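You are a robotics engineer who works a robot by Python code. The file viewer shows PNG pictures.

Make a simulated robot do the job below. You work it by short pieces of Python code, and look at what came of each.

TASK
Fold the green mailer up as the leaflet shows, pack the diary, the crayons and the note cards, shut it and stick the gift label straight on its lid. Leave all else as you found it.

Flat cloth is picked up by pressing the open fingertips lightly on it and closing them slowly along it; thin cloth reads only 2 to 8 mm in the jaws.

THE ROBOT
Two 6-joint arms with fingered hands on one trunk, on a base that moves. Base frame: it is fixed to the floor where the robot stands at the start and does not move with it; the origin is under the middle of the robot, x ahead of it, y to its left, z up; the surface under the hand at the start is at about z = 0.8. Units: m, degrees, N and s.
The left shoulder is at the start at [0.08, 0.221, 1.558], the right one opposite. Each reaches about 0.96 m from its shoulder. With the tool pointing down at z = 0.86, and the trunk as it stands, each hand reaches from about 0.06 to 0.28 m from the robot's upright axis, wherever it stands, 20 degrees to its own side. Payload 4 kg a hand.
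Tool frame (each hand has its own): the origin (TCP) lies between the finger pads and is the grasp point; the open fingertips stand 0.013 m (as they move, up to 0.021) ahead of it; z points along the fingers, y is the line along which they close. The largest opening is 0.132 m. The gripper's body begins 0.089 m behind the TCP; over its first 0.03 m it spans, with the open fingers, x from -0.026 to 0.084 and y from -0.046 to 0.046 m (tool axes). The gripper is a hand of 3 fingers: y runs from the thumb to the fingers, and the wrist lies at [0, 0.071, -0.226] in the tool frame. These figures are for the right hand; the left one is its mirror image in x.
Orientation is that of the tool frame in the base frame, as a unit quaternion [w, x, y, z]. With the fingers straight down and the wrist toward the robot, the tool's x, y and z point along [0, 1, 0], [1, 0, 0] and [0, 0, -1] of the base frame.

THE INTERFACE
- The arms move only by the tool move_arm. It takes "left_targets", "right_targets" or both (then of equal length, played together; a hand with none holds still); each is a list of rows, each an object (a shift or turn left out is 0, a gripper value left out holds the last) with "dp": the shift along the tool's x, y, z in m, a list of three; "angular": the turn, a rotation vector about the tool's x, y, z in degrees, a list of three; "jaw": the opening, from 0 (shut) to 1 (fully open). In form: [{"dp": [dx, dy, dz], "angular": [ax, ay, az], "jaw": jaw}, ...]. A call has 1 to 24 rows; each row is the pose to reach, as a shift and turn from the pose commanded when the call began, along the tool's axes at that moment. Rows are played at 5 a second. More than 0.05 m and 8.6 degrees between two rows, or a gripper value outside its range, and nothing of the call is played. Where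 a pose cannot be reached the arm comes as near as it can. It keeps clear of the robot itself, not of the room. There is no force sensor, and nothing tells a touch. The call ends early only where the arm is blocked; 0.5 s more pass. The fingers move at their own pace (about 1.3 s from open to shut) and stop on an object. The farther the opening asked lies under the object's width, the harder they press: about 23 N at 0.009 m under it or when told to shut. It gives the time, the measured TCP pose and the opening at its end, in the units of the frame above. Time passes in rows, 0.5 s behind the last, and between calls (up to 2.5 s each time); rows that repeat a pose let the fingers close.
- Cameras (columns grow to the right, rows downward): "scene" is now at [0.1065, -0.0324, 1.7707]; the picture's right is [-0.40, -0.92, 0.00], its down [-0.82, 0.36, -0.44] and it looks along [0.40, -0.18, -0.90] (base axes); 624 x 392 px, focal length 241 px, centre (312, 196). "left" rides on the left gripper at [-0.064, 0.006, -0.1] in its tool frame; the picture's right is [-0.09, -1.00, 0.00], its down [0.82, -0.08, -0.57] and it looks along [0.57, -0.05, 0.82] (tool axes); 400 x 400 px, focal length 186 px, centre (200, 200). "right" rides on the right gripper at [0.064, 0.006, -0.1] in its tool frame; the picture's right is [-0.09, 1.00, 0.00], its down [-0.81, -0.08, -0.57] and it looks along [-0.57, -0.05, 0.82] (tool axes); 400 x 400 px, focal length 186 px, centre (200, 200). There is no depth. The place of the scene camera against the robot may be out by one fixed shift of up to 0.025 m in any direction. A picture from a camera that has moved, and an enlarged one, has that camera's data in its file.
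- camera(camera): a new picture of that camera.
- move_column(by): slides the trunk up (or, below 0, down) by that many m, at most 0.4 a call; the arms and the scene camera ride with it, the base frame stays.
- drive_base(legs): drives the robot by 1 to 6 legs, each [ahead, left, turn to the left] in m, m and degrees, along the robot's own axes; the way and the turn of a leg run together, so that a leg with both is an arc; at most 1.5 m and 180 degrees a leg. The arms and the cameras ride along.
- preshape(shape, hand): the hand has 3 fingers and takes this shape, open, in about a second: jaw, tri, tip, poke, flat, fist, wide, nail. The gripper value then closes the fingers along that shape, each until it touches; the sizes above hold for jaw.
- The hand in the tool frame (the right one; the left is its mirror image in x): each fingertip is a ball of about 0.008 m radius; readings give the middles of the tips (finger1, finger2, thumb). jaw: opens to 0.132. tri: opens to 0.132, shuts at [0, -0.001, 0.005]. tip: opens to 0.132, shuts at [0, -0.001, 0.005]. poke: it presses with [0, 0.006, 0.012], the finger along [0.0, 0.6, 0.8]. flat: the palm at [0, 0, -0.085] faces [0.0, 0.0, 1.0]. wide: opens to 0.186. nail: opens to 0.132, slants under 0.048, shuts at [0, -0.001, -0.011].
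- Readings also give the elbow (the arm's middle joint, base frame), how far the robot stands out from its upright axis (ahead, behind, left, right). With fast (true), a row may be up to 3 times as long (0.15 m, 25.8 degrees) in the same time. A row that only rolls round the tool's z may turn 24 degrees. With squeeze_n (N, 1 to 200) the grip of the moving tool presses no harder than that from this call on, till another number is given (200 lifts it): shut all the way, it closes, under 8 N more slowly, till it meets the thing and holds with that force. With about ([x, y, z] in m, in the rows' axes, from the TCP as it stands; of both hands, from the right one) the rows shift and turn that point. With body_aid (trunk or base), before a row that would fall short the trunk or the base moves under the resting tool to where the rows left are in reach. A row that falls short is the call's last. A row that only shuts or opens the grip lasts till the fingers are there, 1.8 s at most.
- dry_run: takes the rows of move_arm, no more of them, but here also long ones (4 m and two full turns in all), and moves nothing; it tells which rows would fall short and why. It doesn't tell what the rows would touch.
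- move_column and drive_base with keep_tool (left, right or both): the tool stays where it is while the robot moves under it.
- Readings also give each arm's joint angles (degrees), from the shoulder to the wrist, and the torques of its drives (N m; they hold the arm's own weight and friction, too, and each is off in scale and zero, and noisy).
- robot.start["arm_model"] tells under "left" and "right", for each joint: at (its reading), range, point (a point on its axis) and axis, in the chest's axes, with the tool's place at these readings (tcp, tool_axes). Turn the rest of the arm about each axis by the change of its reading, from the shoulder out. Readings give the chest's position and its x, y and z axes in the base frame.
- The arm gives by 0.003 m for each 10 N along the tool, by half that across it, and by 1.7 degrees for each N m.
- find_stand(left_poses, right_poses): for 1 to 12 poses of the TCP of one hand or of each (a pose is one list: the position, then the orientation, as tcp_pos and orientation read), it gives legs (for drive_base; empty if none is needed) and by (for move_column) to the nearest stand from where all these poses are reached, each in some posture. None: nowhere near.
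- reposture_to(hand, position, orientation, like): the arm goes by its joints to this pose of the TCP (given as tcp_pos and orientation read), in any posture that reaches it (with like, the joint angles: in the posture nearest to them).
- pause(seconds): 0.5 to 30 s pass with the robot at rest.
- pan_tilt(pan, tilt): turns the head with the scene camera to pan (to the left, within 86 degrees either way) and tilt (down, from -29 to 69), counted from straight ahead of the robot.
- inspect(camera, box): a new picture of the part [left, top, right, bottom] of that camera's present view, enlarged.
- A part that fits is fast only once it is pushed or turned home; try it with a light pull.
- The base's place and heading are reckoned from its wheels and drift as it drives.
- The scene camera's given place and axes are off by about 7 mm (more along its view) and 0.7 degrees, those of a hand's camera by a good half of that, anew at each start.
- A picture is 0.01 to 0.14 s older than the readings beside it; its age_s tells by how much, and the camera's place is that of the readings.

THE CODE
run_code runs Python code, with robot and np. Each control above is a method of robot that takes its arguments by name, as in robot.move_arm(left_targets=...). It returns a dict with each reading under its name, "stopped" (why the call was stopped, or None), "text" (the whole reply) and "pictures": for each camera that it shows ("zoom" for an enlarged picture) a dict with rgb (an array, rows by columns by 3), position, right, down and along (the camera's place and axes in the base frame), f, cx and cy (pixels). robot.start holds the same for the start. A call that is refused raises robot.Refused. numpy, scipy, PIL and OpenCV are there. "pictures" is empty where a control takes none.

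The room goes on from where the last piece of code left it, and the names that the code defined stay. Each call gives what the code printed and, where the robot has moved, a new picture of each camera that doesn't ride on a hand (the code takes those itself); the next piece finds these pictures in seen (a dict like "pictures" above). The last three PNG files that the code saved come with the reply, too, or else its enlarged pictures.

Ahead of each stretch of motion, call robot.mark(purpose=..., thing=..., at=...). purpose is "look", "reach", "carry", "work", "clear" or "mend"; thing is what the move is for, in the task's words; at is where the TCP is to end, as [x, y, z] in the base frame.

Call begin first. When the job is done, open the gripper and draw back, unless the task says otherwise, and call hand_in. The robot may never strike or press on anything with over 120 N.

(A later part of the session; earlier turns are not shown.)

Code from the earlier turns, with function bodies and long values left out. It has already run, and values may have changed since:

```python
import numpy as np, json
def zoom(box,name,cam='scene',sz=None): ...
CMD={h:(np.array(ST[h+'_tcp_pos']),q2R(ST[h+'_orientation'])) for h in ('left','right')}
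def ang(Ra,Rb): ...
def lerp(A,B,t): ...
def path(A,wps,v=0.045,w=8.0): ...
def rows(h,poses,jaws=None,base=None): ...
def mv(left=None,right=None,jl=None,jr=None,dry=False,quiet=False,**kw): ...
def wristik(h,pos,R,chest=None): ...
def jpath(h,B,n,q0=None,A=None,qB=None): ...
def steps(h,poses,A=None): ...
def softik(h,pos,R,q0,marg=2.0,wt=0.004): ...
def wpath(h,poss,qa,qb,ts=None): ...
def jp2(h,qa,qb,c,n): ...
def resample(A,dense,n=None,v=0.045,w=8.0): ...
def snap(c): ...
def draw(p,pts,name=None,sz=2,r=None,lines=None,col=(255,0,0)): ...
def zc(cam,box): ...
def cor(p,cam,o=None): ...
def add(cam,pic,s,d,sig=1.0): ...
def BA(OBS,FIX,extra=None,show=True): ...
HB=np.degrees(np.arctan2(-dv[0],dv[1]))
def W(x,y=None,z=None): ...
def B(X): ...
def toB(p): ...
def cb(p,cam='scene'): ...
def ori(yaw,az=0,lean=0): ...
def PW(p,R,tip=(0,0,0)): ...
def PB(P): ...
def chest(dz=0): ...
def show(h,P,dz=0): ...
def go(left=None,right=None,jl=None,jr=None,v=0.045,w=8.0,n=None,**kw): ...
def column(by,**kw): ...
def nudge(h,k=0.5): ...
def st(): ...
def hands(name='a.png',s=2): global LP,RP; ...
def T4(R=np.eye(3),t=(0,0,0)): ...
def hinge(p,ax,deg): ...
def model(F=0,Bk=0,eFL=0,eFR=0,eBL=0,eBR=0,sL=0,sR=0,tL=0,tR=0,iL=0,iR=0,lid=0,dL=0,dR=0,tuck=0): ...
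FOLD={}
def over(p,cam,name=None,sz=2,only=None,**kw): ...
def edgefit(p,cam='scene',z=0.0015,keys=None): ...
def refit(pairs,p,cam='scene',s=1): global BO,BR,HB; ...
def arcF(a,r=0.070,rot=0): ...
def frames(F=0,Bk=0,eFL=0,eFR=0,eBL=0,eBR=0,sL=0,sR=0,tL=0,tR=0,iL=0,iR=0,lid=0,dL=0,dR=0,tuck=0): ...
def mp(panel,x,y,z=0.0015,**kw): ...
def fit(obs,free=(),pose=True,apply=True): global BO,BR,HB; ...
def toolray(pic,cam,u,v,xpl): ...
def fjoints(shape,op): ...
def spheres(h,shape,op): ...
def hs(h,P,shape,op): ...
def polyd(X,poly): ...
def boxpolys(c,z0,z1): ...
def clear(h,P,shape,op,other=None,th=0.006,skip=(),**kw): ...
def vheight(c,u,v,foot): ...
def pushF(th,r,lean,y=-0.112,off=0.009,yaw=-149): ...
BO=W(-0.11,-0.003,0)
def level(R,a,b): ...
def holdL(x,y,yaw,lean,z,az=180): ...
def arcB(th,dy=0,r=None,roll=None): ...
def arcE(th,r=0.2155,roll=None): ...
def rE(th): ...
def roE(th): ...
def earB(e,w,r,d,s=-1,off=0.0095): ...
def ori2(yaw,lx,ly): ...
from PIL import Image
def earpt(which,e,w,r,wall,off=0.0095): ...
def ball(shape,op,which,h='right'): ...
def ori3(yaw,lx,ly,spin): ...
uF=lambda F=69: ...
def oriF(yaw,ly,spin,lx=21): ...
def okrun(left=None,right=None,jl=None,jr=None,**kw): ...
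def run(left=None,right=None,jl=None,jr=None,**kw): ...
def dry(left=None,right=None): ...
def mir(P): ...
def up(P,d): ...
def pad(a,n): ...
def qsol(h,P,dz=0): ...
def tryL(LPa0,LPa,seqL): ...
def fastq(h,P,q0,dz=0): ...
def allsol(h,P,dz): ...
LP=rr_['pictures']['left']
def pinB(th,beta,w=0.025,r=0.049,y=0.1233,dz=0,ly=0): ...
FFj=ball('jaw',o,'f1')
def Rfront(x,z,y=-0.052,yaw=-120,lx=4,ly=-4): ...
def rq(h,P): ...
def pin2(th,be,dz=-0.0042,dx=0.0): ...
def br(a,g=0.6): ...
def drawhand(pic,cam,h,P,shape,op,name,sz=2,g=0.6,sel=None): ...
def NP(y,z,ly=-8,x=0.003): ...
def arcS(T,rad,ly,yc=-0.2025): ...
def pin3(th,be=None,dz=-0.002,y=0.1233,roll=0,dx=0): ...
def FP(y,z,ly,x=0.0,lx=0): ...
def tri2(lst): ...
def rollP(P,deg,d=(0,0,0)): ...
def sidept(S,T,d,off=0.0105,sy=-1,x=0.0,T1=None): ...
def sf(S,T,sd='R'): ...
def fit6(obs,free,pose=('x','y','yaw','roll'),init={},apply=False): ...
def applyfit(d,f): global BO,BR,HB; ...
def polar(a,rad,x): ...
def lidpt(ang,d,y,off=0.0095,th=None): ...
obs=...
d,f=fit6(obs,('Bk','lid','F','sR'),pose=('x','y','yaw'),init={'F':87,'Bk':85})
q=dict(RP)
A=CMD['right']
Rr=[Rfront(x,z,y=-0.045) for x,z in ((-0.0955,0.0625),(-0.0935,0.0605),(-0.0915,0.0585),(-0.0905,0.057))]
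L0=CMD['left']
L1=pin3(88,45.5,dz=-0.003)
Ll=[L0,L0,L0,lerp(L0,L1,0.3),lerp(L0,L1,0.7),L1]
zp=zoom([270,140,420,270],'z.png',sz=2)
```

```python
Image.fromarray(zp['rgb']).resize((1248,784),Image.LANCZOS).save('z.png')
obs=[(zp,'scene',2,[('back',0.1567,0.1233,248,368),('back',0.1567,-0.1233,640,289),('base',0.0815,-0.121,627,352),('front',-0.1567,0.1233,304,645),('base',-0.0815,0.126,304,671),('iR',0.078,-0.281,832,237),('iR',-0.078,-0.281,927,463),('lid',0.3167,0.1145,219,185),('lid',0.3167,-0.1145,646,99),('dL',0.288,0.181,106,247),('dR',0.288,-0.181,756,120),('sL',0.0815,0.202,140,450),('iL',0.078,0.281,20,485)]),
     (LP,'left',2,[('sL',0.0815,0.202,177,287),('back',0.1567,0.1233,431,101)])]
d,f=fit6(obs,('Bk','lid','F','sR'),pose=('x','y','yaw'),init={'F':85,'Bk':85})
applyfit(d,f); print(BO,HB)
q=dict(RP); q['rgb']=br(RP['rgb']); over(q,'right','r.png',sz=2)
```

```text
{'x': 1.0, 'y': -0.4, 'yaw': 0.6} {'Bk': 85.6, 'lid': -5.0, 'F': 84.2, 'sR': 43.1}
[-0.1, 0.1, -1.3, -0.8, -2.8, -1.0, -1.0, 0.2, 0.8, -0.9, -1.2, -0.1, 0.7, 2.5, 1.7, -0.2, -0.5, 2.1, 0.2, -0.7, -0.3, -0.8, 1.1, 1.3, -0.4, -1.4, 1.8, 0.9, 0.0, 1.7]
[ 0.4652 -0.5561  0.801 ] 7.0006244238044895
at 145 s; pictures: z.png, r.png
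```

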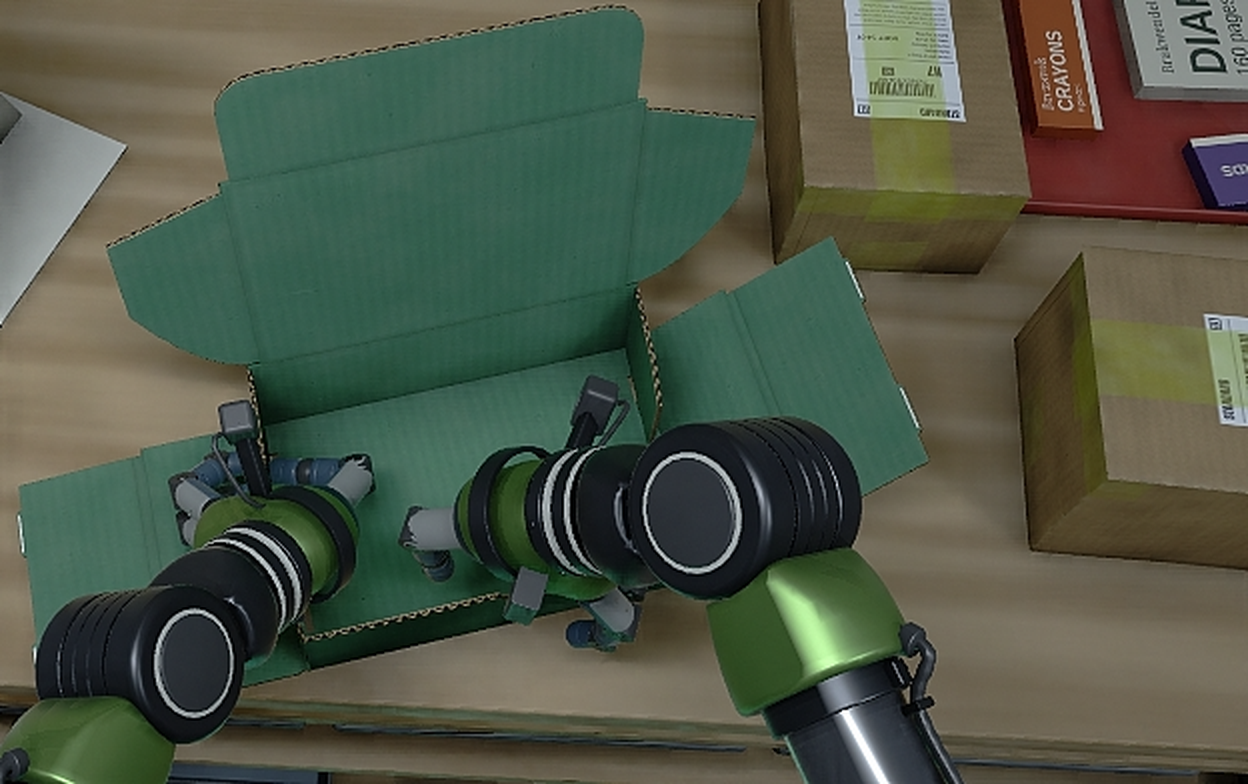

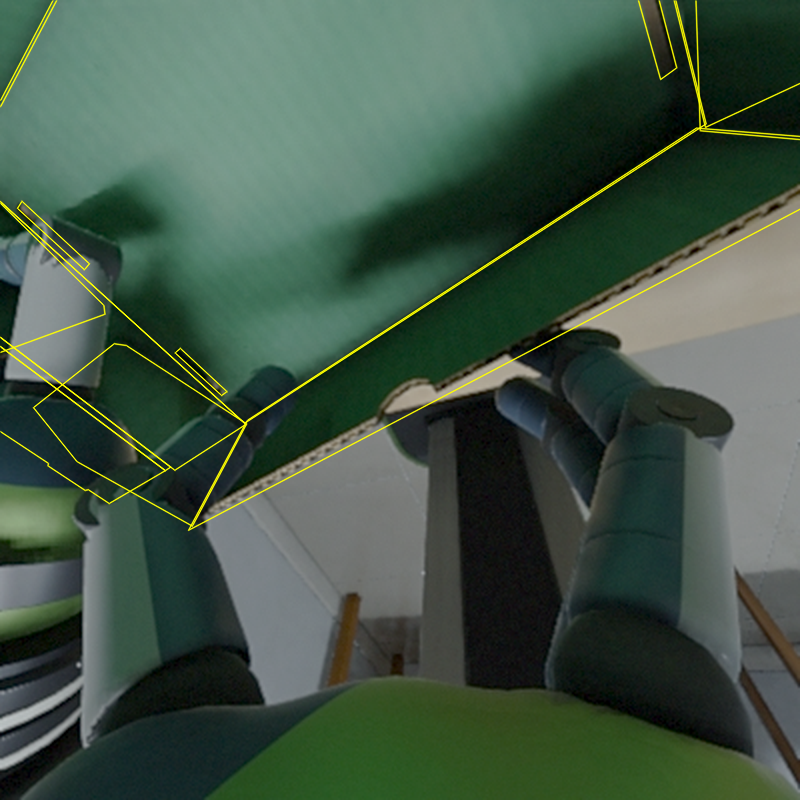

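```python
FOLD['F']=86.5
from scipy.optimize import minimize
def TP(q,lean,op,x=-0.01,lx=16,h='right'):
    P=PW((x,q[1],q[2]),ori2(-90,lx,-lean),ball('jaw',op,'th'))
    return P if h=='right' else mir(P)
def chain(S,t,i):
    dr=lambda a: np.array([np.cos(np.radians(a)),np.sin(np.radians(a))])
    a=np.array([0,0.0015]); b=a+0.076*dr(S); c=b+0.0065*dr(S+t); e=c+0.0725*dr(S+t+i); return [a,b,c,e]
def segd(X,a,b):
    u=b-a; s=np.clip((X-a)@u/(u@u),0,1); return np.linalg.norm(X-a-s[:,None]*u,axis=1),s
def equil(P,op,x0,S0=43,kt=0.5):
    X,r,N=hs('right',P,'jaw',op); m=np.abs(X[:,0])<0.085; X2=np.c_[-X[m,1]-0.126,X[m,2]]; r=r[m]; N=np.array(N)[m]
    def E(v):
        c=chain(*v); e=(v[0]-S0)**2+kt*(v[1]**2+v[2]**2)+200*max(0,v[0]-90)**2
        for a,b in zip(c[:-1],c[1:]): e+=np.sum(np.maximum(0,r+0.0013-segd(X2,a,b)[0])**2)*2e9
        return e
    s=minimize(E,x0,method='Nelder-Mead',options=dict(initial_simplex=np.array(x0)+np.vstack([np.zeros(3),np.eye(3)*0.5]),xatol=0.02,fatol=0.05,maxiter=1500)); c=chain(*s.x); con=[]
    for nm,a,b,L in zip(('out','strip','in'),c[:-1],c[1:],(76,6.5,72.5)):
        dd,ss=segd(X2,a,b); dd=dd-r-0.0013; i=dd.argmin()
        if dd[i]<0.003: con.append('%s:%s@%.0f(%.1f)'%(nm,N[i],ss[i]*L,dd[i]*1000))
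    return s.x,con
S_,N_=spheres('right','jaw',0.05)
for s_,n_ in zip(S_,N_):
    if n_.startswith('th'): print(n_,np.round(s_,3))
```

```text
thprox [ 0.    -0.03  -0.09   0.013]
thprox [ 0.    -0.036 -0.08   0.014]
thprox [ 0.    -0.041 -0.07   0.014]
thprox [ 0.    -0.047 -0.059  0.014]
thprox [ 0.    -0.053 -0.049  0.015]
thmid [ 0.    -0.053 -0.049  0.012]
thmid [ 0.    -0.05  -0.039  0.012]
thmid [ 0.    -0.048 -0.028  0.011]
thmid [ 0.    -0.045 -0.017  0.011]
thdist [ 0.    -0.045 -0.017  0.01 ]
thdist [ 0.    -0.041 -0.01   0.009]
thdist [ 0.    -0.037 -0.002  0.008]
thtip [ 0.    -0.033  0.005  0.008]
at 145 s; pictures: none, as the robot has not moved
```

```python
def Q2(o,z): return np.array([0,-0.126-o,z])
def rollpath():
    W_=[]  # (thumb pt, lean, op)
    W_.append((Q2(0.126,0.076),42,0.045))
    W_.append((Q2(0.106,0.088),42,0.045))
    for S,T,d,le,op in ((55,13,0.047,42,0.045),(65,27,0.047,42,0.045),(75,43,0.047,42,0.047),(83,58,0.047,42,0.049),(88,72,0.047,38,0.051),(90,90,0.047,30,0.0525),(90,108,0.047,21,0.051),(90,126,0.047,12,0.0455),(90,144,0.047,5,0.035),(90,162,0.047,0,0.0225),(90,174,0.047,0,0.0135)):
        W_.append((sidept(S,T,d,off=0.0093),le,op))
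    return W_
x0=[43,0,0]; WP=rollpath(); prev=None
for q,le,op in WP:
    if prev is not None:
        for t in (0.25,0.5,0.75):
            x0,_=equil(TP(prev[0]+(q-prev[0])*t,prev[1]+(le-prev[1])*t,prev[2]+(op-prev[2])*t),prev[2]+(op-prev[2])*t,x0)
    P=TP(q,le,op); x0,con=equil(P,op,x0); prev=(q,le,op)
    cl=[c for c in clear('right',P,'jaw',op,sR=x0[0],tR=x0[1],iR=x0[2],eFR=90,skip=('sR','tR','iR'))]
    print(np.round(q[1:],3),le,op,np.round(x0),con,cl,rq('right',P))
```

```text
[-0.252  0.076] 42 0.045 [43.  0.  0.] [] ['!carton2-palm -17'] [32, 45, 0, 5, 53, -115, 22]
[-0.232  0.088] 42 0.045 [46.  3.  3.] ['in:thmid@72(-0.0)'] ['!carton2-palm -3'] None
[-0.199  0.11 ] 42 0.045 [54. 11. 10.] ['in:thmid@70(-0.0)'] [] None
[-0.167  0.124] 42 0.045 [62. 18. 16.] ['in:thtip@48(-0.0)'] [] None
[-0.131  0.127] 42 0.047 [69. 30. 27.] ['in:thtip@52(-0.0)'] [] None
[-0.102  0.12 ] 42 0.049 [79. 35. 31.] ['out:f2tip@76(-0.0)', 'strip:f2tip@0(-0.0)', 'in:thtip@51(-0.0)'] [] None
[-0.084  0.108] 38 0.051 [89. 39. 31.] ['out:f1tip@70(-0.0)', 'strip:f1tip@0(1.7)', 'in:thtip@45(-0.0)'] ['eFR-f2tip 6'] [16, 7, 0, 76, 74, -113, 61]
[-0.074  0.091] 30 0.0525 [92. 47. 41.] ['out:f2tip@53(-0.2)', 'in:thtip@44(-0.0)'] ['eFR-f2tip 2'] [13, 3, 0, 82, 68, -107, 62]
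[-0.073  0.076] 21 0.051 [90. 58. 51.] ['out:f2tip@48(-0.0)', 'in:thtip@47(-0.0)'] ['eFR-f2tip 4'] [9, 0, 0, 89, 61, -102, 64]
[-0.077  0.06 ] 12 0.0455 [89. 66. 61.] ['out:f1tip@50(-0.0)', 'in:thtip@48(-0.0)'] ['eFR-f2tip 6'] [6, -3, 0, 93, 54, -96, 67]
[-0.085  0.047] 5 0.035 [90. 74. 71.] ['out:f2tip@38(-0.1)', 'in:thtip@46(-0.0)'] ['eFR-f2tip 4'] [2, -5, 0, 96, 47, -91, 69]
[-0.096  0.037] 0 0.0225 [92. 83. 81.] ['out:f2tip@32(-0.2)', 'in:thtip@46(-0.0)'] ['eFR-f2tip 3'] [0, -5, 0, 96, 42, -87, 70]
[-0.105  0.032] 0 0.0135 [91. 88. 87.] ['out:f2tip@27(-0.3)', 'in:thtip@46(-0.0)'] ['eFR-f2tip 4'] [1, -5, 0, 95, 43, -87, 69]
at 145 s; pictures: none, as the robot has not moved
```

```python
for yaw in (-90,-100,-80):
  for lx in (10,20,30):
    for le in (25,32,38):
        out=[]
        for q,op in ((Q2(0.122,0.078),0.04),(Q2(0.07,0.112),0.06),(Q2(0.0,0.122),0.07),(Q2(-0.035,0.103),0.06)):
            P=PW((-0.01,q[1],q[2]),ori2(yaw,lx,-le),ball('jaw',op,'th')); s=rq('right',P); out.append(None if s is None else s[5])
        print(yaw,lx,le,out)
```

```text
-90 10 25 [None, None, -115, -109]
-90 10 32 [None, None, None, -112]
-90 10 38 [None, None, None, -114]
-90 20 25 [None, None, -112, -107]
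-90 20 32 [None, None, None, -111]
-90 20 38 [None, None, None, -113]
-90 30 25 [None, None, -110, -105]
-90 30 32 [None, None, -114, -109]
-90 30 38 [None, None, None, -113]
-100 10 25 [-115, -115, -110, -104]
-100 10 32 [None, None, -112, -107]
-100 10 38 [None, None, -114, -109]
-100 20 25 [-114, -113, -108, -102]
-100 20 32 [None, None, -111, -106]
-100 20 38 [None, None, -114, -109]
-100 30 25 [-113, -112, -106, -100]
-100 30 32 [None, None, -110, -105]
-100 30 38 [None, None, -114, -109]
-80 10 25 [None, None, None, -114]
-80 10 32 [None, None, None, None]
-80 10 38 [None, None, None, None]
-80 20 25 [None, None, None, -112]
-80 20 32 [None, None, None, -115]
-80 20 38 [None, None, None, None]
-80 30 25 [None, None, -114, -109]
-80 30 32 [None, None, None, -113]
-80 30 38 [None, None, None, None]
at 145 s; pictures: none, as the robot has not moved
```

```python
def TP(q,lean,op,x=-0.012,lx=20,yaw=-90,h='right'):
    P=PW((x,q[1],q[2]),ori2(yaw,lx,-lean),ball('jaw',op,'th'))
    return P if h=='right' else mir(P)
def simul(WP,x0=[43,0,0],S0=43,kt=0.5,pr=True):
    prev=None; out=[]
    for w in WP:
        w=np.array(w,float)
        if prev is not None:
            for t in (0.2,0.4,0.6,0.8):
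                u=prev+(w-prev)*t; x0,_=equil(TP(Q2(u[0],u[1]),u[2],u[3],yaw=u[4]),u[3],x0,S0,kt)
        P=TP(Q2(w[0],w[1]),w[2],w[3],yaw=w[4]); x0,con=equil(P,w[3],x0,S0,kt); prev=w; out.append(x0)
        if pr:
            cl=clear('right',P,'jaw',w[3],sR=x0[0],tR=x0[1],iR=x0[2],eFR=90,skip=('sR','tR','iR'),th=0.004); s=rq('right',P)
            print(np.round(w,3).tolist(),np.round(x0),con,cl,None if s is None else s[5])
    return out
def sp(S,T,d): q=sidept(S,T,d,off=0.0093); return [-q[1]-0.126,q[2]]
WP=[[0.136,0.080,16,0.04,-100],[0.112,0.094,18,0.04,-100],[0.080,0.110,21,0.05,-100],[0.046,0.120,26,0.06,-100],[0.012,0.121,31,0.068,-99],[-0.018,0.114,35,0.064,-97],sp(88,72,0.044)+[35,0.051,-94],sp(90,90,0.045)+[29,0.0515,-92],sp(90,108,0.046)+[21,0.051,-90],sp(90,126,0.047)+[12,0.0455,-90],sp(90,144,0.047)+[5,0.035,-90],sp(90,162,0.047)+[0,0.0225,-90],sp(90,174,0.047)+[0,0.0135,-90]]
o=simul(WP)
print(); o=simul(WP[:9],kt=1.0)
print(); o=simul(WP[:9],kt=0.2)
```

```text
[0.136, 0.08, 16.0, 0.04, -100.0] [43.  0.  0.] [] ['!carton2-f2prox -14'] -111
[0.112, 0.094, 18.0, 0.04, -100.0] [47.  5.  5.] ['in:thmid@72(-0.0)'] ['!carton2-f2prox 8'] -111
[0.08, 0.11, 21.0, 0.05, -100.0] [54. 11. 10.] ['in:thmid@71(-0.0)'] [] -112
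[0.046, 0.12, 26.0, 0.06, -100.0] [61. 17. 15.] ['in:thtip@45(-0.0)'] [] -112
[0.012, 0.121, 31.0, 0.068, -99.0] [70. 27. 24.] ['in:thtip@43(-0.0)'] [] -112
[-0.018, 0.114, 35.0, 0.064, -97.0] [68. 43. 40.] ['in:thtip@56(-0.0)'] [] -112
[-0.039, 0.107, 35.0, 0.051, -94.0] [85. 40. 36.] ['out:f2tip@65(-0.0)', 'strip:f1tip@0(1.4)', 'in:thtip@47(-0.0)'] [] -110
[-0.05, 0.091, 29.0, 0.052, -92.0] [91. 47. 42.] ['out:f2tip@54(-0.1)', 'in:thtip@44(-0.0)'] ['eFR-f2tip 4'] -106
[-0.052, 0.076, 21.0, 0.051, -90.0] [89. 56. 53.] ['out:f1tip@56(-0.0)', 'in:thtip@47(-0.0)'] [] -101
[-0.049, 0.06, 12.0, 0.046, -90.0] [89. 66. 61.] ['out:f1tip@51(-0.0)', 'in:thtip@48(-0.0)'] [] -94
[-0.041, 0.047, 5.0, 0.035, -90.0] [90. 74. 71.] ['out:f2tip@37(-0.1)', 'in:thtip@46(-0.0)'] [] -88
[-0.03, 0.037, 0.0, 0.022, -90.0] [92. 83. 80.] ['out:f2tip@31(-0.3)', 'in:thtip@46(-0.0)'] ['eFR-f2tip 3'] -84
[-0.021, 0.032, 0.0, 0.014, -90.0] [91. 89. 87.] ['out:f2tip@26(-0.3)', 'in:thtip@46(-0.0)'] ['eFR-f2tip 4'] -84

[0.136, 0.08, 16.0, 0.04, -100.0] [43.  0.  0.] [] ['!carton2-f2prox -14'] -111
[0.112, 0.094, 18.0, 0.04, -100.0] [49.  4.  3.] ['in:thmid@72(-0.0)'] ['!carton2-f2prox 8'] -111
[0.08, 0.11, 21.0, 0.05, -100.0] [58.  7.  7.] ['in:thmid@70(-0.0)'] [] -112
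[0.046, 0.12, 26.0, 0.06, -100.0] [66. 12. 11.] ['in:thmid@67(-0.0)'] [] -112
[0.012, 0.121, 31.0, 0.068, -99.0] [80. 14. 12.] ['in:thtip@37(-0.0)'] [] -112
[-0.018, 0.114, 35.0, 0.064, -97.0] [90. 23. 20.] ['in:thtip@33(-0.0)'] [] -112
[-0.039, 0.107, 35.0, 0.051, -94.0] [90. 37. 32.] ['in:thtip@41(-0.0)'] [] -110
[-0.05, 0.091, 29.0, 0.052, -92.0] [91. 47. 42.] ['out:f2tip@54(-0.1)', 'in:thtip@44(-0.0)'] ['eFR-f2tip 4'] -106
[-0.052, 0.076, 21.0, 0.051, -90.0] [89. 56. 53.] ['out:f1tip@56(-0.0)', 'in:thtip@47(-0.0)'] [] -101

[0.136, 0.08, 16.0, 0.04, -100.0] [43.  0.  0.] [] ['!carton2-f2prox -14'] -111
[0.112, 0.094, 18.0, 0.04, -100.0] [46.  6.  6.] ['in:thmid@72(0.0)'] ['!carton2-f2prox 8'] -111
[0.08, 0.11, 21.0, 0.05, -100.0] [50. 16. 14.] ['in:thmid@72(-0.0)'] [] -112
[0.046, 0.12, 26.0, 0.06, -100.0] [53. 26. 23.] ['in:thtip@51(-0.0)'] [] -112
[0.012, 0.121, 31.0, 0.068, -99.0] [53. 40. 38.] ['in:thtip@61(-0.0)'] [] -112
[-0.018, 0.114, 35.0, 0.064, -97.0] [61. 47. 43.] ['out:f2tip@76(-0.0)', 'strip:f2tip@0(-0.0)', 'in:thtip@65(-0.0)'] [] -112
[-0.039, 0.107, 35.0, 0.051, -94.0] [85. 40. 36.] ['out:f2tip@65(-0.0)', 'strip:f1tip@0(1.4)', 'in:thtip@47(-0.0)'] [] -110
[-0.05, 0.091, 29.0, 0.052, -92.0] [91. 48. 41.] ['out:f2tip@54(-0.1)', 'in:thtip@44(-0.0)'] ['eFR-f2tip 4'] -106
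[-0.052, 0.076, 21.0, 0.051, -90.0] [89. 57. 52.] ['out:f1tip@56(-0.0)', 'in:thtip@47(-0.0)'] [] -101
at 145 s; pictures: none, as the robot has not moved
```

```python
def TP(q,lean,op,x=None,lx=20,yaw=-90,h='right'):
    o=-q[1]-0.126
    if x is None: x=float(np.interp(o,[0.0,0.1],[-0.008,0.008]))
    P=PW((x,q[1],q[2]),ori2(yaw,lx,-lean),ball('jaw',op,'th'))
    return P if h=='right' else mir(P)
WP=[[0.118,0.128,12,0.006,-102],[0.131,0.106,14,0.006,-101],[0.131,0.086,16,0.006,-100],[0.110,0.095,18,0.015,-100],[0.080,0.110,21,0.035,-100],[0.046,0.119,26,0.055,-100],[0.014,0.119,31,0.066,-99],[-0.015,0.113,35,0.061,-97],sp(88,72,0.043)+[35,0.050,-94],sp(90,90,0.045)+[29,0.0515,-92],sp(90,108,0.046)+[21,0.051,-90],sp(90,126,0.047)+[12,0.0455,-90]]
o=simul(WP)
print(); o=simul(WP[2:10],kt=0.25)
```

```text
[0.118, 0.128, 12.0, 0.006, -102.0] [43.  0.  0.] [] [] -108
[0.131, 0.106, 14.0, 0.006, -101.0] [43.  0.  0.] [] [] -108
[0.131, 0.086, 16.0, 0.006, -100.0] [44.  1.  1.] ['in:thmid@72(-0.0)'] [] -108
[0.11, 0.095, 18.0, 0.015, -100.0] [49.  7.  6.] ['in:thmid@72(-0.0)'] [] -109
[0.08, 0.11, 21.0, 0.035, -100.0] [54. 12. 11.] ['in:thmid@70(-0.0)'] [] -110
[0.046, 0.119, 26.0, 0.055, -100.0] [60. 18. 17.] ['in:thmid@69(-0.0)'] [] -111
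[0.014, 0.119, 31.0, 0.066, -99.0] [70. 26. 23.] ['in:thtip@40(-0.0)'] [] -112
[-0.015, 0.113, 35.0, 0.061, -97.0] [72. 40. 36.] ['in:thtip@48(-0.0)'] [] -111
[-0.038, 0.106, 35.0, 0.05, -94.0] [85. 41. 35.] ['out:f2tip@65(-0.0)', 'strip:f1tip@0(1.3)', 'in:thtip@46(-0.0)'] [] -110
[-0.05, 0.091, 29.0, 0.052, -92.0] [91. 48. 42.] ['out:f2tip@54(-0.1)', 'in:thtip@44(-0.0)'] ['eFR-f2tip 4'] -105
[-0.052, 0.076, 21.0, 0.051, -90.0] [89. 56. 53.] ['out:f1tip@56(-0.0)', 'in:thtip@47(-0.0)'] [] -100
[-0.049, 0.06, 12.0, 0.046, -90.0] [89. 66. 61.] ['out:f1tip@51(-0.0)', 'in:thtip@48(-0.0)'] [] -94

[0.131, 0.086, 16.0, 0.006, -100.0] [44.  2.  1.] ['in:thmid@72(0.0)'] [] -108
[0.11, 0.095, 18.0, 0.015, -100.0] [47.  9.  8.] ['in:thmid@72(-0.0)'] [] -109
[0.08, 0.11, 21.0, 0.035, -100.0] [50. 16. 14.] ['in:thmid@71(-0.0)'] [] -110
[0.046, 0.119, 26.0, 0.055, -100.0] [55. 24. 21.] ['in:thtip@48(-0.0)'] [] -111
[0.014, 0.119, 31.0, 0.066, -99.0] [56. 38. 36.] ['in:thtip@55(-0.0)'] [] -112
[-0.015, 0.113, 35.0, 0.061, -97.0] [61. 47. 43.] ['out:f2tip@76(-0.0)', 'strip:f2tip@0(-0.0)', 'in:thtip@63(-0.0)'] [] -111
[-0.038, 0.106, 35.0, 0.05, -94.0] [85. 40. 36.] ['out:f2tip@65(-0.0)', 'strip:f1tip@0(1.3)', 'in:thtip@46(-0.0)'] [] -110
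[-0.05, 0.091, 29.0, 0.052, -92.0] [91. 47. 42.] ['out:f2tip@54(-0.1)', 'in:thtip@44(-0.0)'] ['eFR-f2tip 4'] -105
at 145 s; pictures: none, as the robot has not moved
```

```python
def WPp(w,h='right'): return TP(Q2(w[0],w[1]),w[2],w[3],yaw=w[4],h=h)
A=CMD['right']
w1=Rfront(-0.100,0.062,y=-0.045); w2=Rfront(-0.104,0.100,y=-0.055)
w3=PW((-0.04,-0.13,0.142),ori2(-110,12,-8)); w4=WPp([0.10,0.140,12,0.006,-102]); w5=WPp([0.129,0.118,13,0.006,-101]); w6=WPp([0.134,0.096,15,0.006,-100])
Rr=[w1,w2]+resample(w2,path(w2,[w3,w4],v=0.01,w=2),v=0.04,w=7)+[w5,w6]
n=len(Rr); ops=[0.07,0.07]+list(np.linspace(0.06,0.006,n-5))+[0.006]*3
for P,op in zip(Rr,ops): print(np.round(PB(P)[0],3),round(op,3),clear('right',P,'jaw',op,other=('left',CMD['left'],'nail',0.0)))
robot.mark(purpose='reach',thing='green mailer right side wall',at=w6[0].tolist())
r=run(right=Rr,jr=[o_/0.132 for o_ in ops],squeeze_n=24); st()
zp=zoom([270,140,420,270],'z.png',sz=2); hands('a.png')
over(zp,'scene','z.png',sz=2)
```

```text
[-0.089 -0.002  0.071] 0.07 ['HAND thmid-palm 30']
[-0.093 -0.012  0.109] 0.07 []
[-0.079 -0.044  0.118] 0.06 []
[-0.065 -0.075  0.127] 0.049 []
[-0.051 -0.107  0.135] 0.038 []
[-0.036 -0.139  0.142] 0.028 []
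[-0.023 -0.172  0.142] 0.017 []
[-0.009 -0.205  0.142] 0.006 []
[ 0.005 -0.238  0.142] 0.006 []
[ 0.005 -0.267  0.12 ] 0.006 []
[ 0.006 -0.272  0.097] 0.006 ['iR-thmid 5', 'iR-thdist 6']
right pos [ 0.5035 -0.8228  0.9013] err [-0.0003  0.0024  0.003 ] angerr 0.2 open 0.0059 q [27.8, 8.3, 0.0, 85.3, 59.1, -109.2, 62.5]
left B [0.0441 0.1228 0.0175] tips [[-0.0113, 0.0072, -0.0121], [0.0121, 0.0081, -0.0121], [0.0, -0.0073, -0.0128]] tq [-1.4, -1.22, -1.5, 4.32, 0.13, -0.59, 0.43]
right B [ 0.0055 -0.2693  0.1003] tips [[0.0124, 0.0104, 0.0055], [-0.0122, 0.0099, 0.005], [0.0002, -0.0117, 0.0042]] tq [0.7, 12.58, -2.75, 8.64, 0.42, 0.01, -0.04]
at 147 s; pictures: scene, a.png, z.png
```

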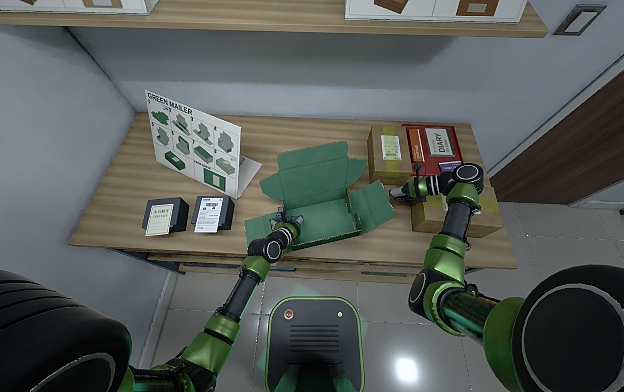

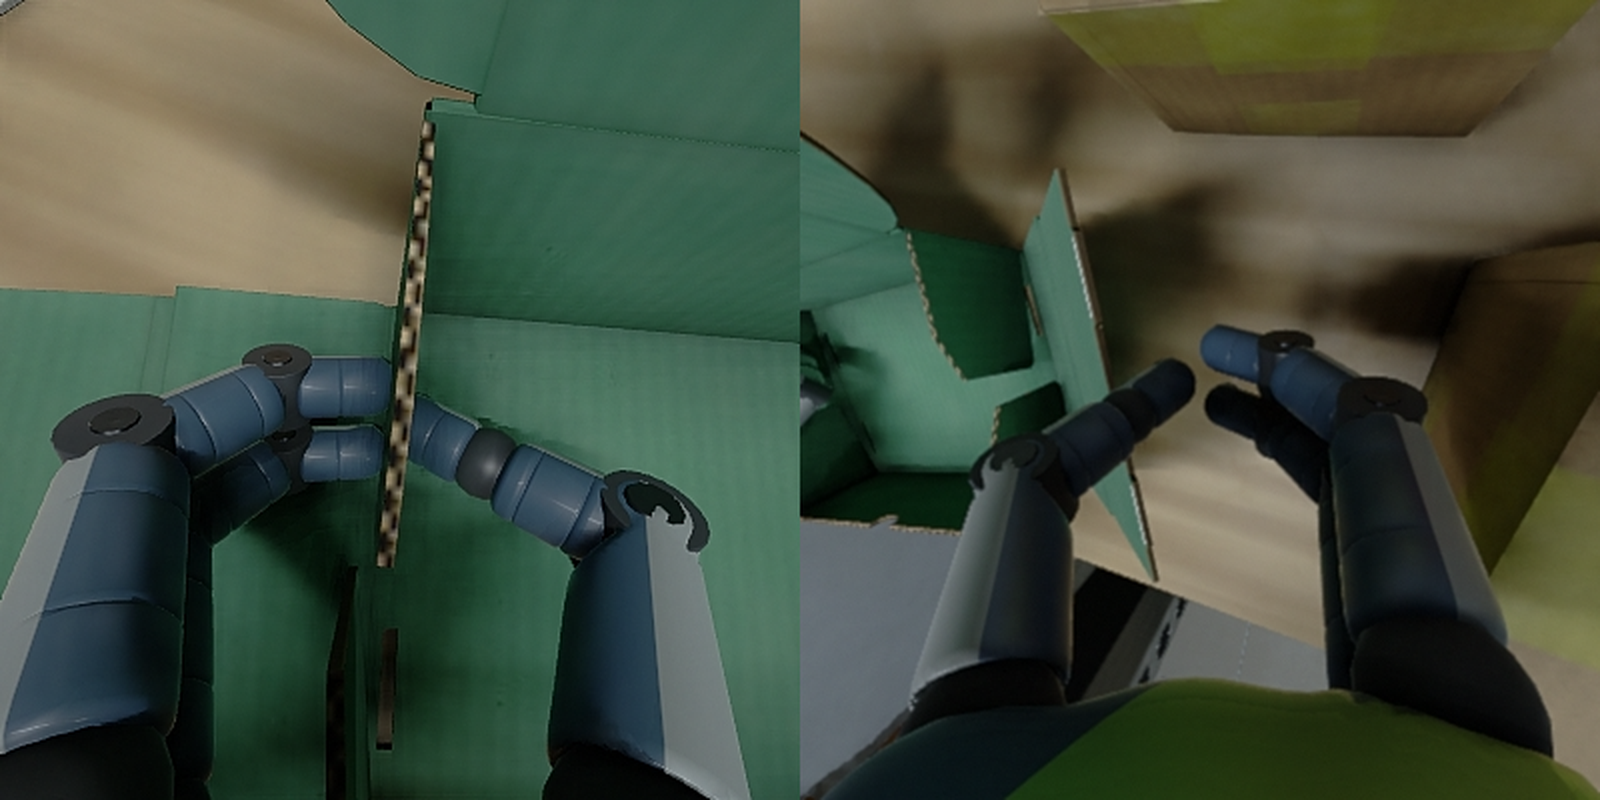

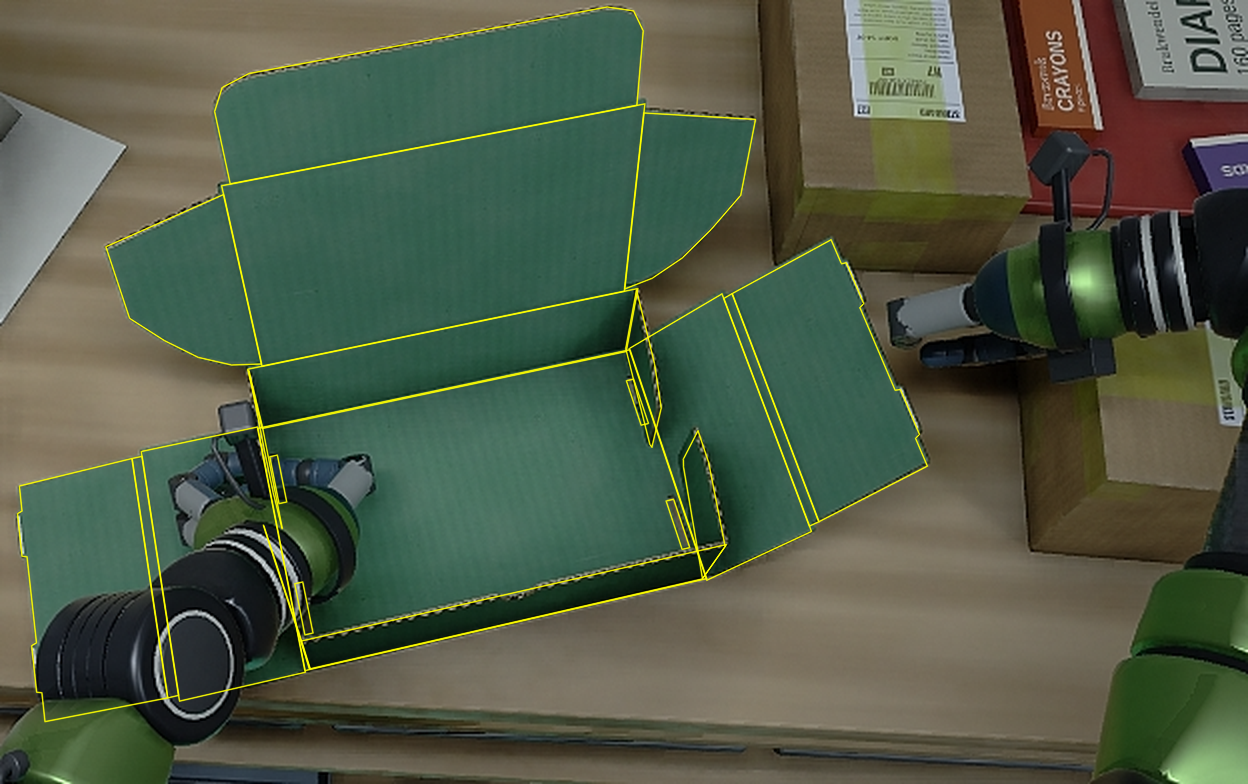

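```python
def dens(WP,k=2,start=None):
    out=[]; prev=np.array(start,float) if start is not None else None
    for w in WP:
        w=np.array(w,float)
        if prev is None: out.append(w)
        else: out+=[prev+(w-prev)*(j+1)/k for j in range(k)]
        prev=w
    return out
D=dens([[0.127,0.085,16,0.006,-100]]+WP[3:7],2)
robot.mark(purpose='work',thing='green mailer right side wall',at=WPp(D[-1])[0].tolist())
r=run(right=[WPp(w) for w in D],jr=[w[3]/0.132 for w in D]); st()
zp=zoom([270,140,420,270],'z.png',sz=2); hands('a.png')
over(zp,'scene','z.png',sz=2,sR=70,tR=26,iR=23)
```

```text
right pos [ 0.4802 -0.7342  0.9038] err [-0.0006 -0.0014  0.0016] angerr 0.2 open 0.0695 q [22.9, 5.4, 0.0, 82.8, 71.7, -112.0, 65.3]
left B [0.0441 0.1226 0.0175] tips [[-0.0113, 0.0072, -0.0121], [0.0121, 0.0081, -0.0121], [0.0, -0.0073, -0.0128]] tq [-0.55, -1.15, -0.99, 3.46, 0.18, -0.68, 0.33]
right B [-0.0069 -0.1786  0.1028] tips [[0.012, 0.04, 0.0047], [-0.0124, 0.0403, 0.0052], [-0.0007, -0.0456, 0.0042]] tq [0.7, 11.2, -2.72, 8.53, 0.71, -0.1, 0.04]
at 150 s; pictures: scene, a.png, z.png
```

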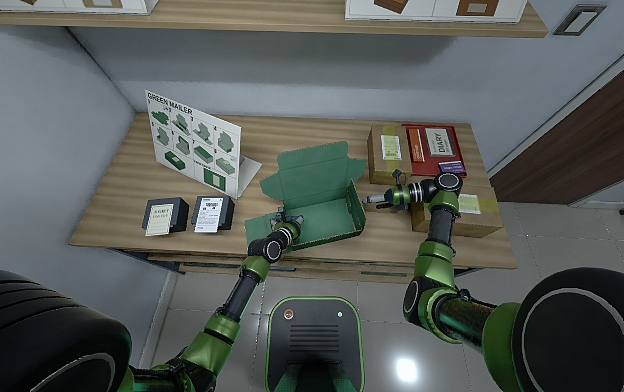

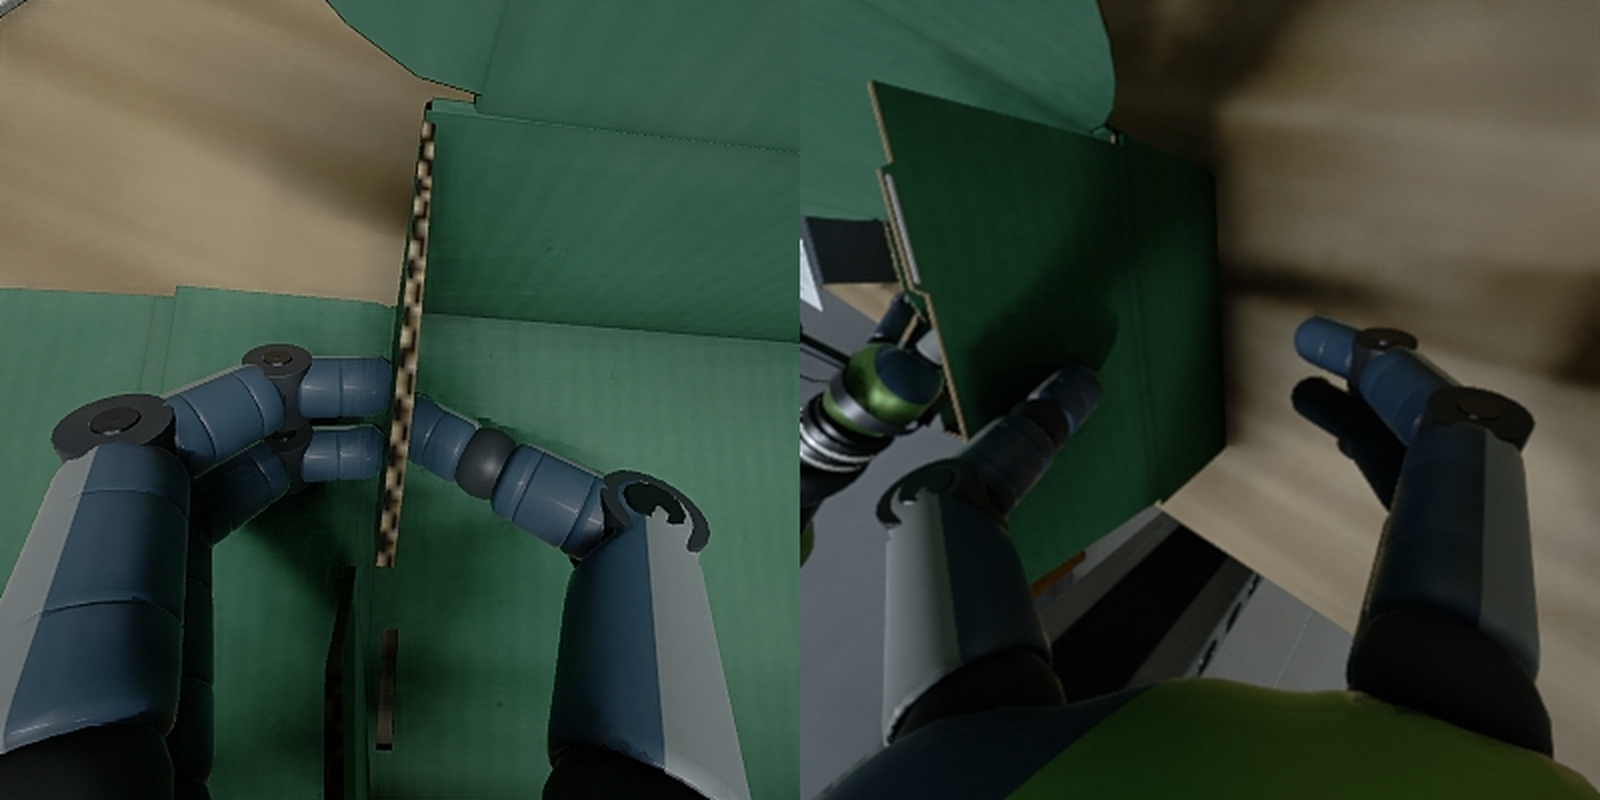

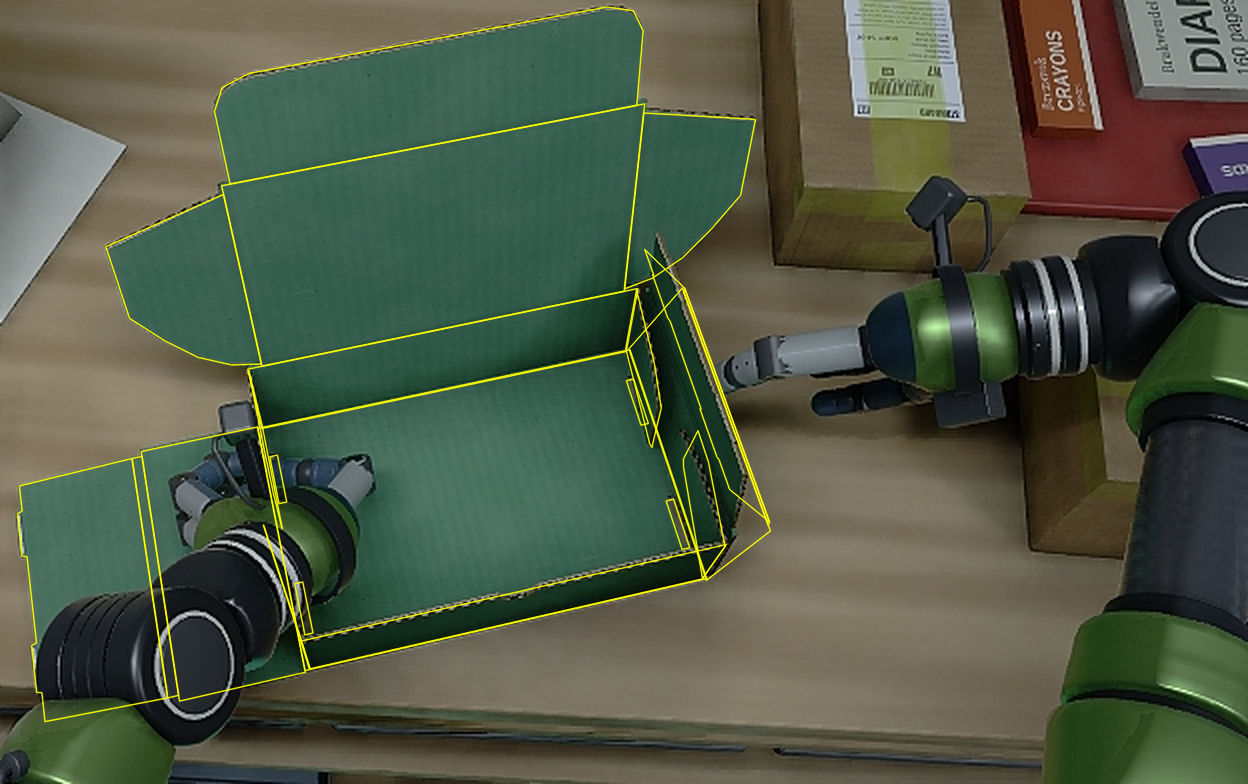

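```python
obs=[(zp,'scene',2,[('iR',0.078,-0.281,657,235),('sR',-0.0815,-0.202,733,540)]),
     (RP,'right',2,[('iR',0.078,-0.281,72,82),('sR',0.0815,-0.202,314,141),('base',0.0815,-0.126,414,178),('base',-0.0815,-0.126,426,445),('sR',-0.0815,-0.202,360,503)])]
d,f=fit6(obs,('sR','iR'),pose=('x','y'),init={'sR':85,'iR':5,'tR':6})
q=dict(RP); q['rgb']=br(RP['rgb']); over(q,'right','r.png',sz=2,sR=f['sR'],tR=6,iR=f['iR'],eFR=90)
zp2=zoom([325,170,385,245],'z.png',sz=2)
```

```text
{'x': -0.0, 'y': -0.9} {'sR': 88.3, 'iR': 0.7}
[0.1, -1.4, -0.0, -2.9, -1.5, 0.1, 2.0, 1.0, 0.1, 0.8, -0.3, 1.4, -1.2, -0.3]
at 150 s; pictures: r.png, z.png
```

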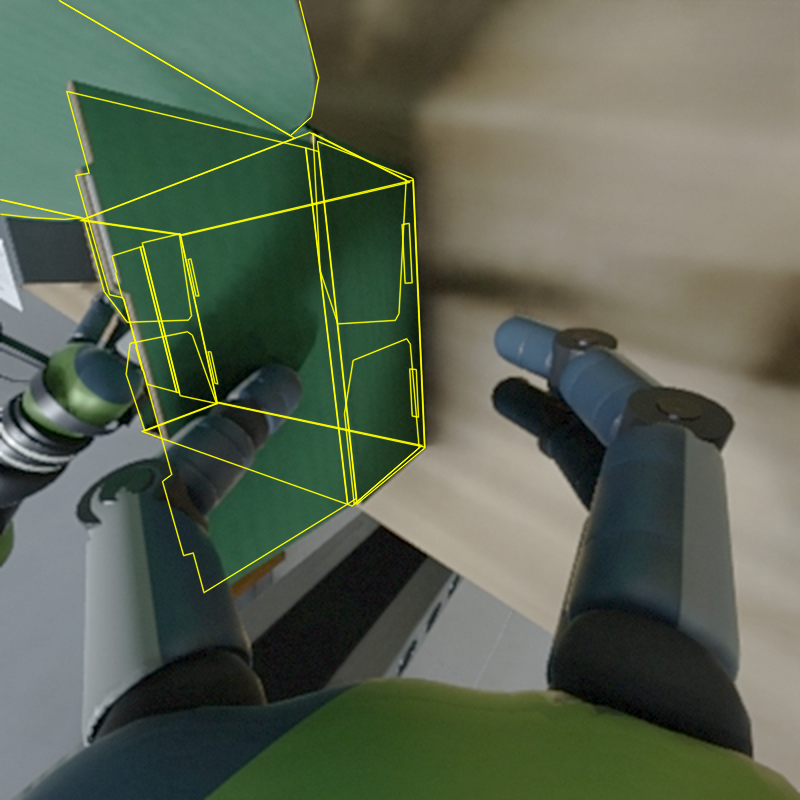

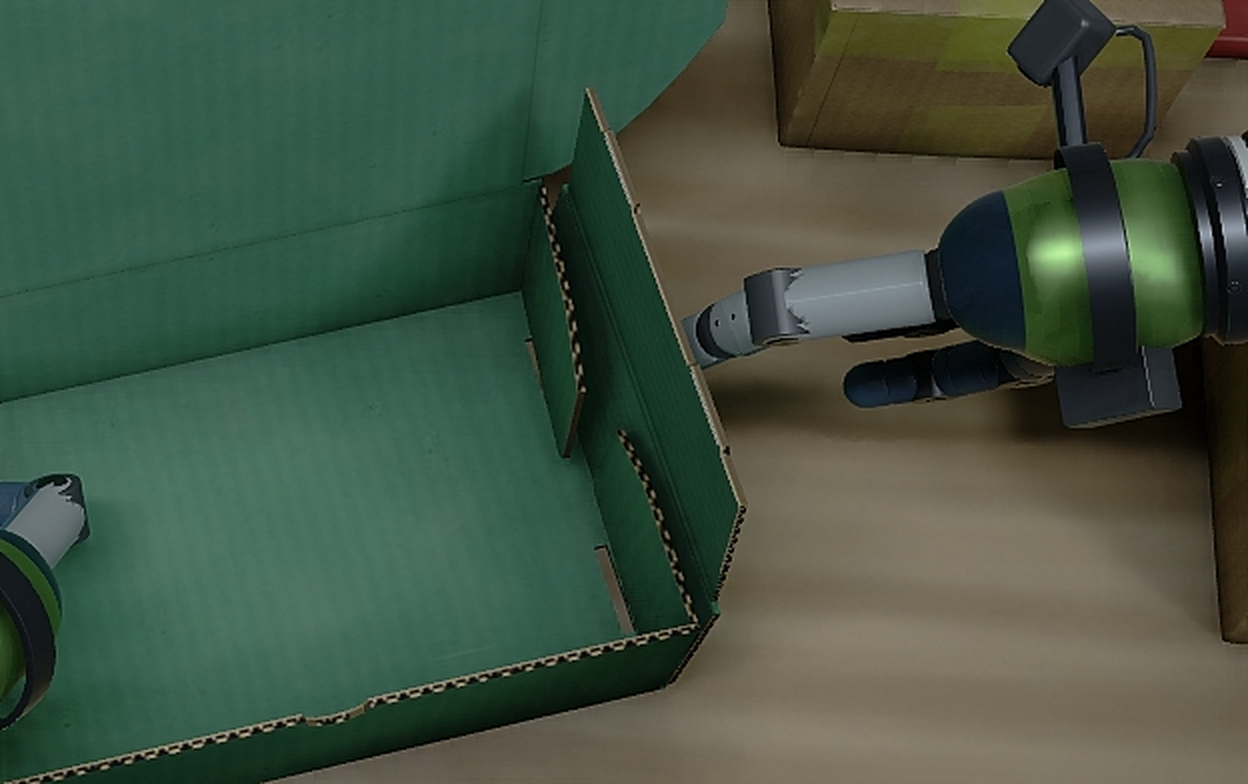

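```python
WP2=[[0.014,0.119,31,0.066,-99],[0.007,0.120,24,0.066,-97],[-0.002,0.121,19,0.066,-95],[-0.013,0.121,17,0.064,-93],[-0.026,0.116,18,0.060,-92],[-0.039,0.106,21,0.056,-91],sp(90,90,0.046)+[23,0.054,-90],sp(90,108,0.047)+[18,0.052,-90],sp(90,126,0.047)+[11,0.0455,-90]]
o=simul(WP2,x0=[87,3,3],kt=5)
print(); o=simul(WP2,x0=[87,3,3],kt=1)
```

```text
[0.014, 0.119, 31.0, 0.066, -99.0] [86.  3.  3.] ['in:thtip@35(-0.0)'] [] -112
[0.007, 0.12, 24.0, 0.066, -97.0] [89.  3.  3.] ['in:thtip@35(-0.0)'] [] -109
[-0.002, 0.121, 19.0, 0.066, -95.0] [90.  9.  7.] ['in:thtip@36(-0.0)'] [] -106
[-0.013, 0.121, 17.0, 0.064, -93.0] [91. 16. 13.] ['in:thtip@37(-0.1)'] [] -105
[-0.026, 0.116, 18.0, 0.06, -92.0] [91. 25. 22.] ['in:thtip@38(-0.1)'] [] -104
[-0.039, 0.106, 21.0, 0.056, -91.0] [91. 36. 32.] ['in:thtip@40(-0.1)'] [] -104
[-0.051, 0.091, 23.0, 0.054, -90.0] [91. 47. 42.] ['in:thtip@44(-0.1)'] [] -103
[-0.053, 0.076, 18.0, 0.052, -90.0] [91. 56. 52.] ['out:f2tip@50(2.5)', 'in:thtip@46(-0.2)'] [] -98
[-0.049, 0.06, 11.0, 0.046, -90.0] [89. 65. 61.] ['out:f1tip@52(-0.0)', 'in:thtip@49(-0.2)'] [] -93

[0.014, 0.119, 31.0, 0.066, -99.0] [80. 14. 12.] ['in:thtip@35(-0.0)'] [] -112
[0.007, 0.12, 24.0, 0.066, -97.0] [82. 15. 13.] ['in:thtip@36(-0.0)'] [] -109
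[-0.002, 0.121, 19.0, 0.066, -95.0] [85. 17. 14.] ['in:thtip@37(-0.0)'] [] -106
[-0.013, 0.121, 17.0, 0.064, -93.0] [88. 19. 16.] ['in:thtip@38(-0.0)'] [] -105
[-0.026, 0.116, 18.0, 0.06, -92.0] [90. 26. 23.] ['in:thtip@39(-0.0)'] [] -104
[-0.039, 0.106, 21.0, 0.056, -91.0] [90. 37. 33.] ['in:thtip@41(-0.0)'] [] -104
[-0.051, 0.091, 23.0, 0.054, -90.0] [90. 47. 43.] ['in:thtip@46(-0.0)'] [] -103
[-0.053, 0.076, 18.0, 0.052, -90.0] [88. 57. 52.] ['out:f1tip@59(-0.0)', 'in:thtip@49(-0.0)'] [] -98
[-0.049, 0.06, 11.0, 0.046, -90.0] [89. 65. 61.] ['out:f1tip@52(-0.0)', 'in:thtip@49(-0.0)'] [] -93
at 150 s; pictures: none, as the robot has not moved
```

```python
WP2=[[0.014,0.119,31,0.066,-99],[0.012,0.119,24,0.066,-97],[0.010,0.119,17,0.066,-95],[0.007,0.1185,11,0.066,-94],[0.002,0.118,7,0.066,-93],[-0.005,0.1175,6,0.066,-92],[-0.013,0.116,8,0.066,-91],[-0.021,0.113,12,0.066,-90]]
o=simul(WP2,x0=[87,3,3],kt=5)
D=WP2[1:]
robot.mark(purpose='work',thing='green mailer right inner wall',at=WPp(D[-1])[0].tolist())
r=run(right=[WPp(w) for w in D]); st()
zp=zoom([270,140,420,270],'z.png',sz=2); hands('a.png')
over(zp,'scene','z.png',sz=2,sR=90,tR=24,iR=21,eFR=90)
```

```text
[0.014, 0.119, 31.0, 0.066, -99.0] [86.  3.  3.] ['in:thtip@35(-0.0)'] [] -112
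[0.012, 0.119, 24.0, 0.066, -97.0] [87.  3.  3.] ['in:thtip@35(-0.0)'] [] -109
[0.01, 0.119, 17.0, 0.066, -95.0] [88.  4.  4.] ['in:thmid@58(-0.0)'] [] -107
[0.007, 0.118, 11.0, 0.066, -94.0] [90.  5.  4.] ['in:thmid@57(-0.0)'] [] -104
[0.002, 0.118, 7.0, 0.066, -93.0] [90.  8.  7.] ['in:thmid@56(-0.0)'] [] -102
[-0.005, 0.118, 6.0, 0.066, -92.0] [91. 12. 10.] ['in:thtip@32(-0.0)'] [] -101
[-0.013, 0.116, 8.0, 0.066, -91.0] [91. 18. 15.] ['in:thtip@32(-0.1)'] [] -101
[-0.021, 0.113, 12.0, 0.066, -90.0] [91. 24. 20.] ['in:thtip@33(-0.1)'] [] -103
right pos [ 0.4762 -0.7015  0.9131] err [-0.0002  0.0005  0.0025] angerr 0.4 open 0.0636 q [11.8, -3.2, 0.0, 102.2, 55.3, -102.9, 66.8]
left B [0.0438 0.1241 0.0188] tips [[-0.0113, 0.0072, -0.0121], [0.0121, 0.0081, -0.0121], [0.0, -0.0073, -0.0128]] tq [-1.23, -1.06, -1.11, 4.04, 0.12, -0.57, 0.2]
right B [-0.0068 -0.1456  0.1121] tips [[0.0126, 0.0403, 0.0054], [-0.0124, 0.0403, 0.0052], [0.0005, -0.0404, 0.0043]] tq [0.17, 6.61, -2.66, 7.7, 1.08, -0.17, -0.02]
at 152 s; pictures: scene, a.png, z.png
```

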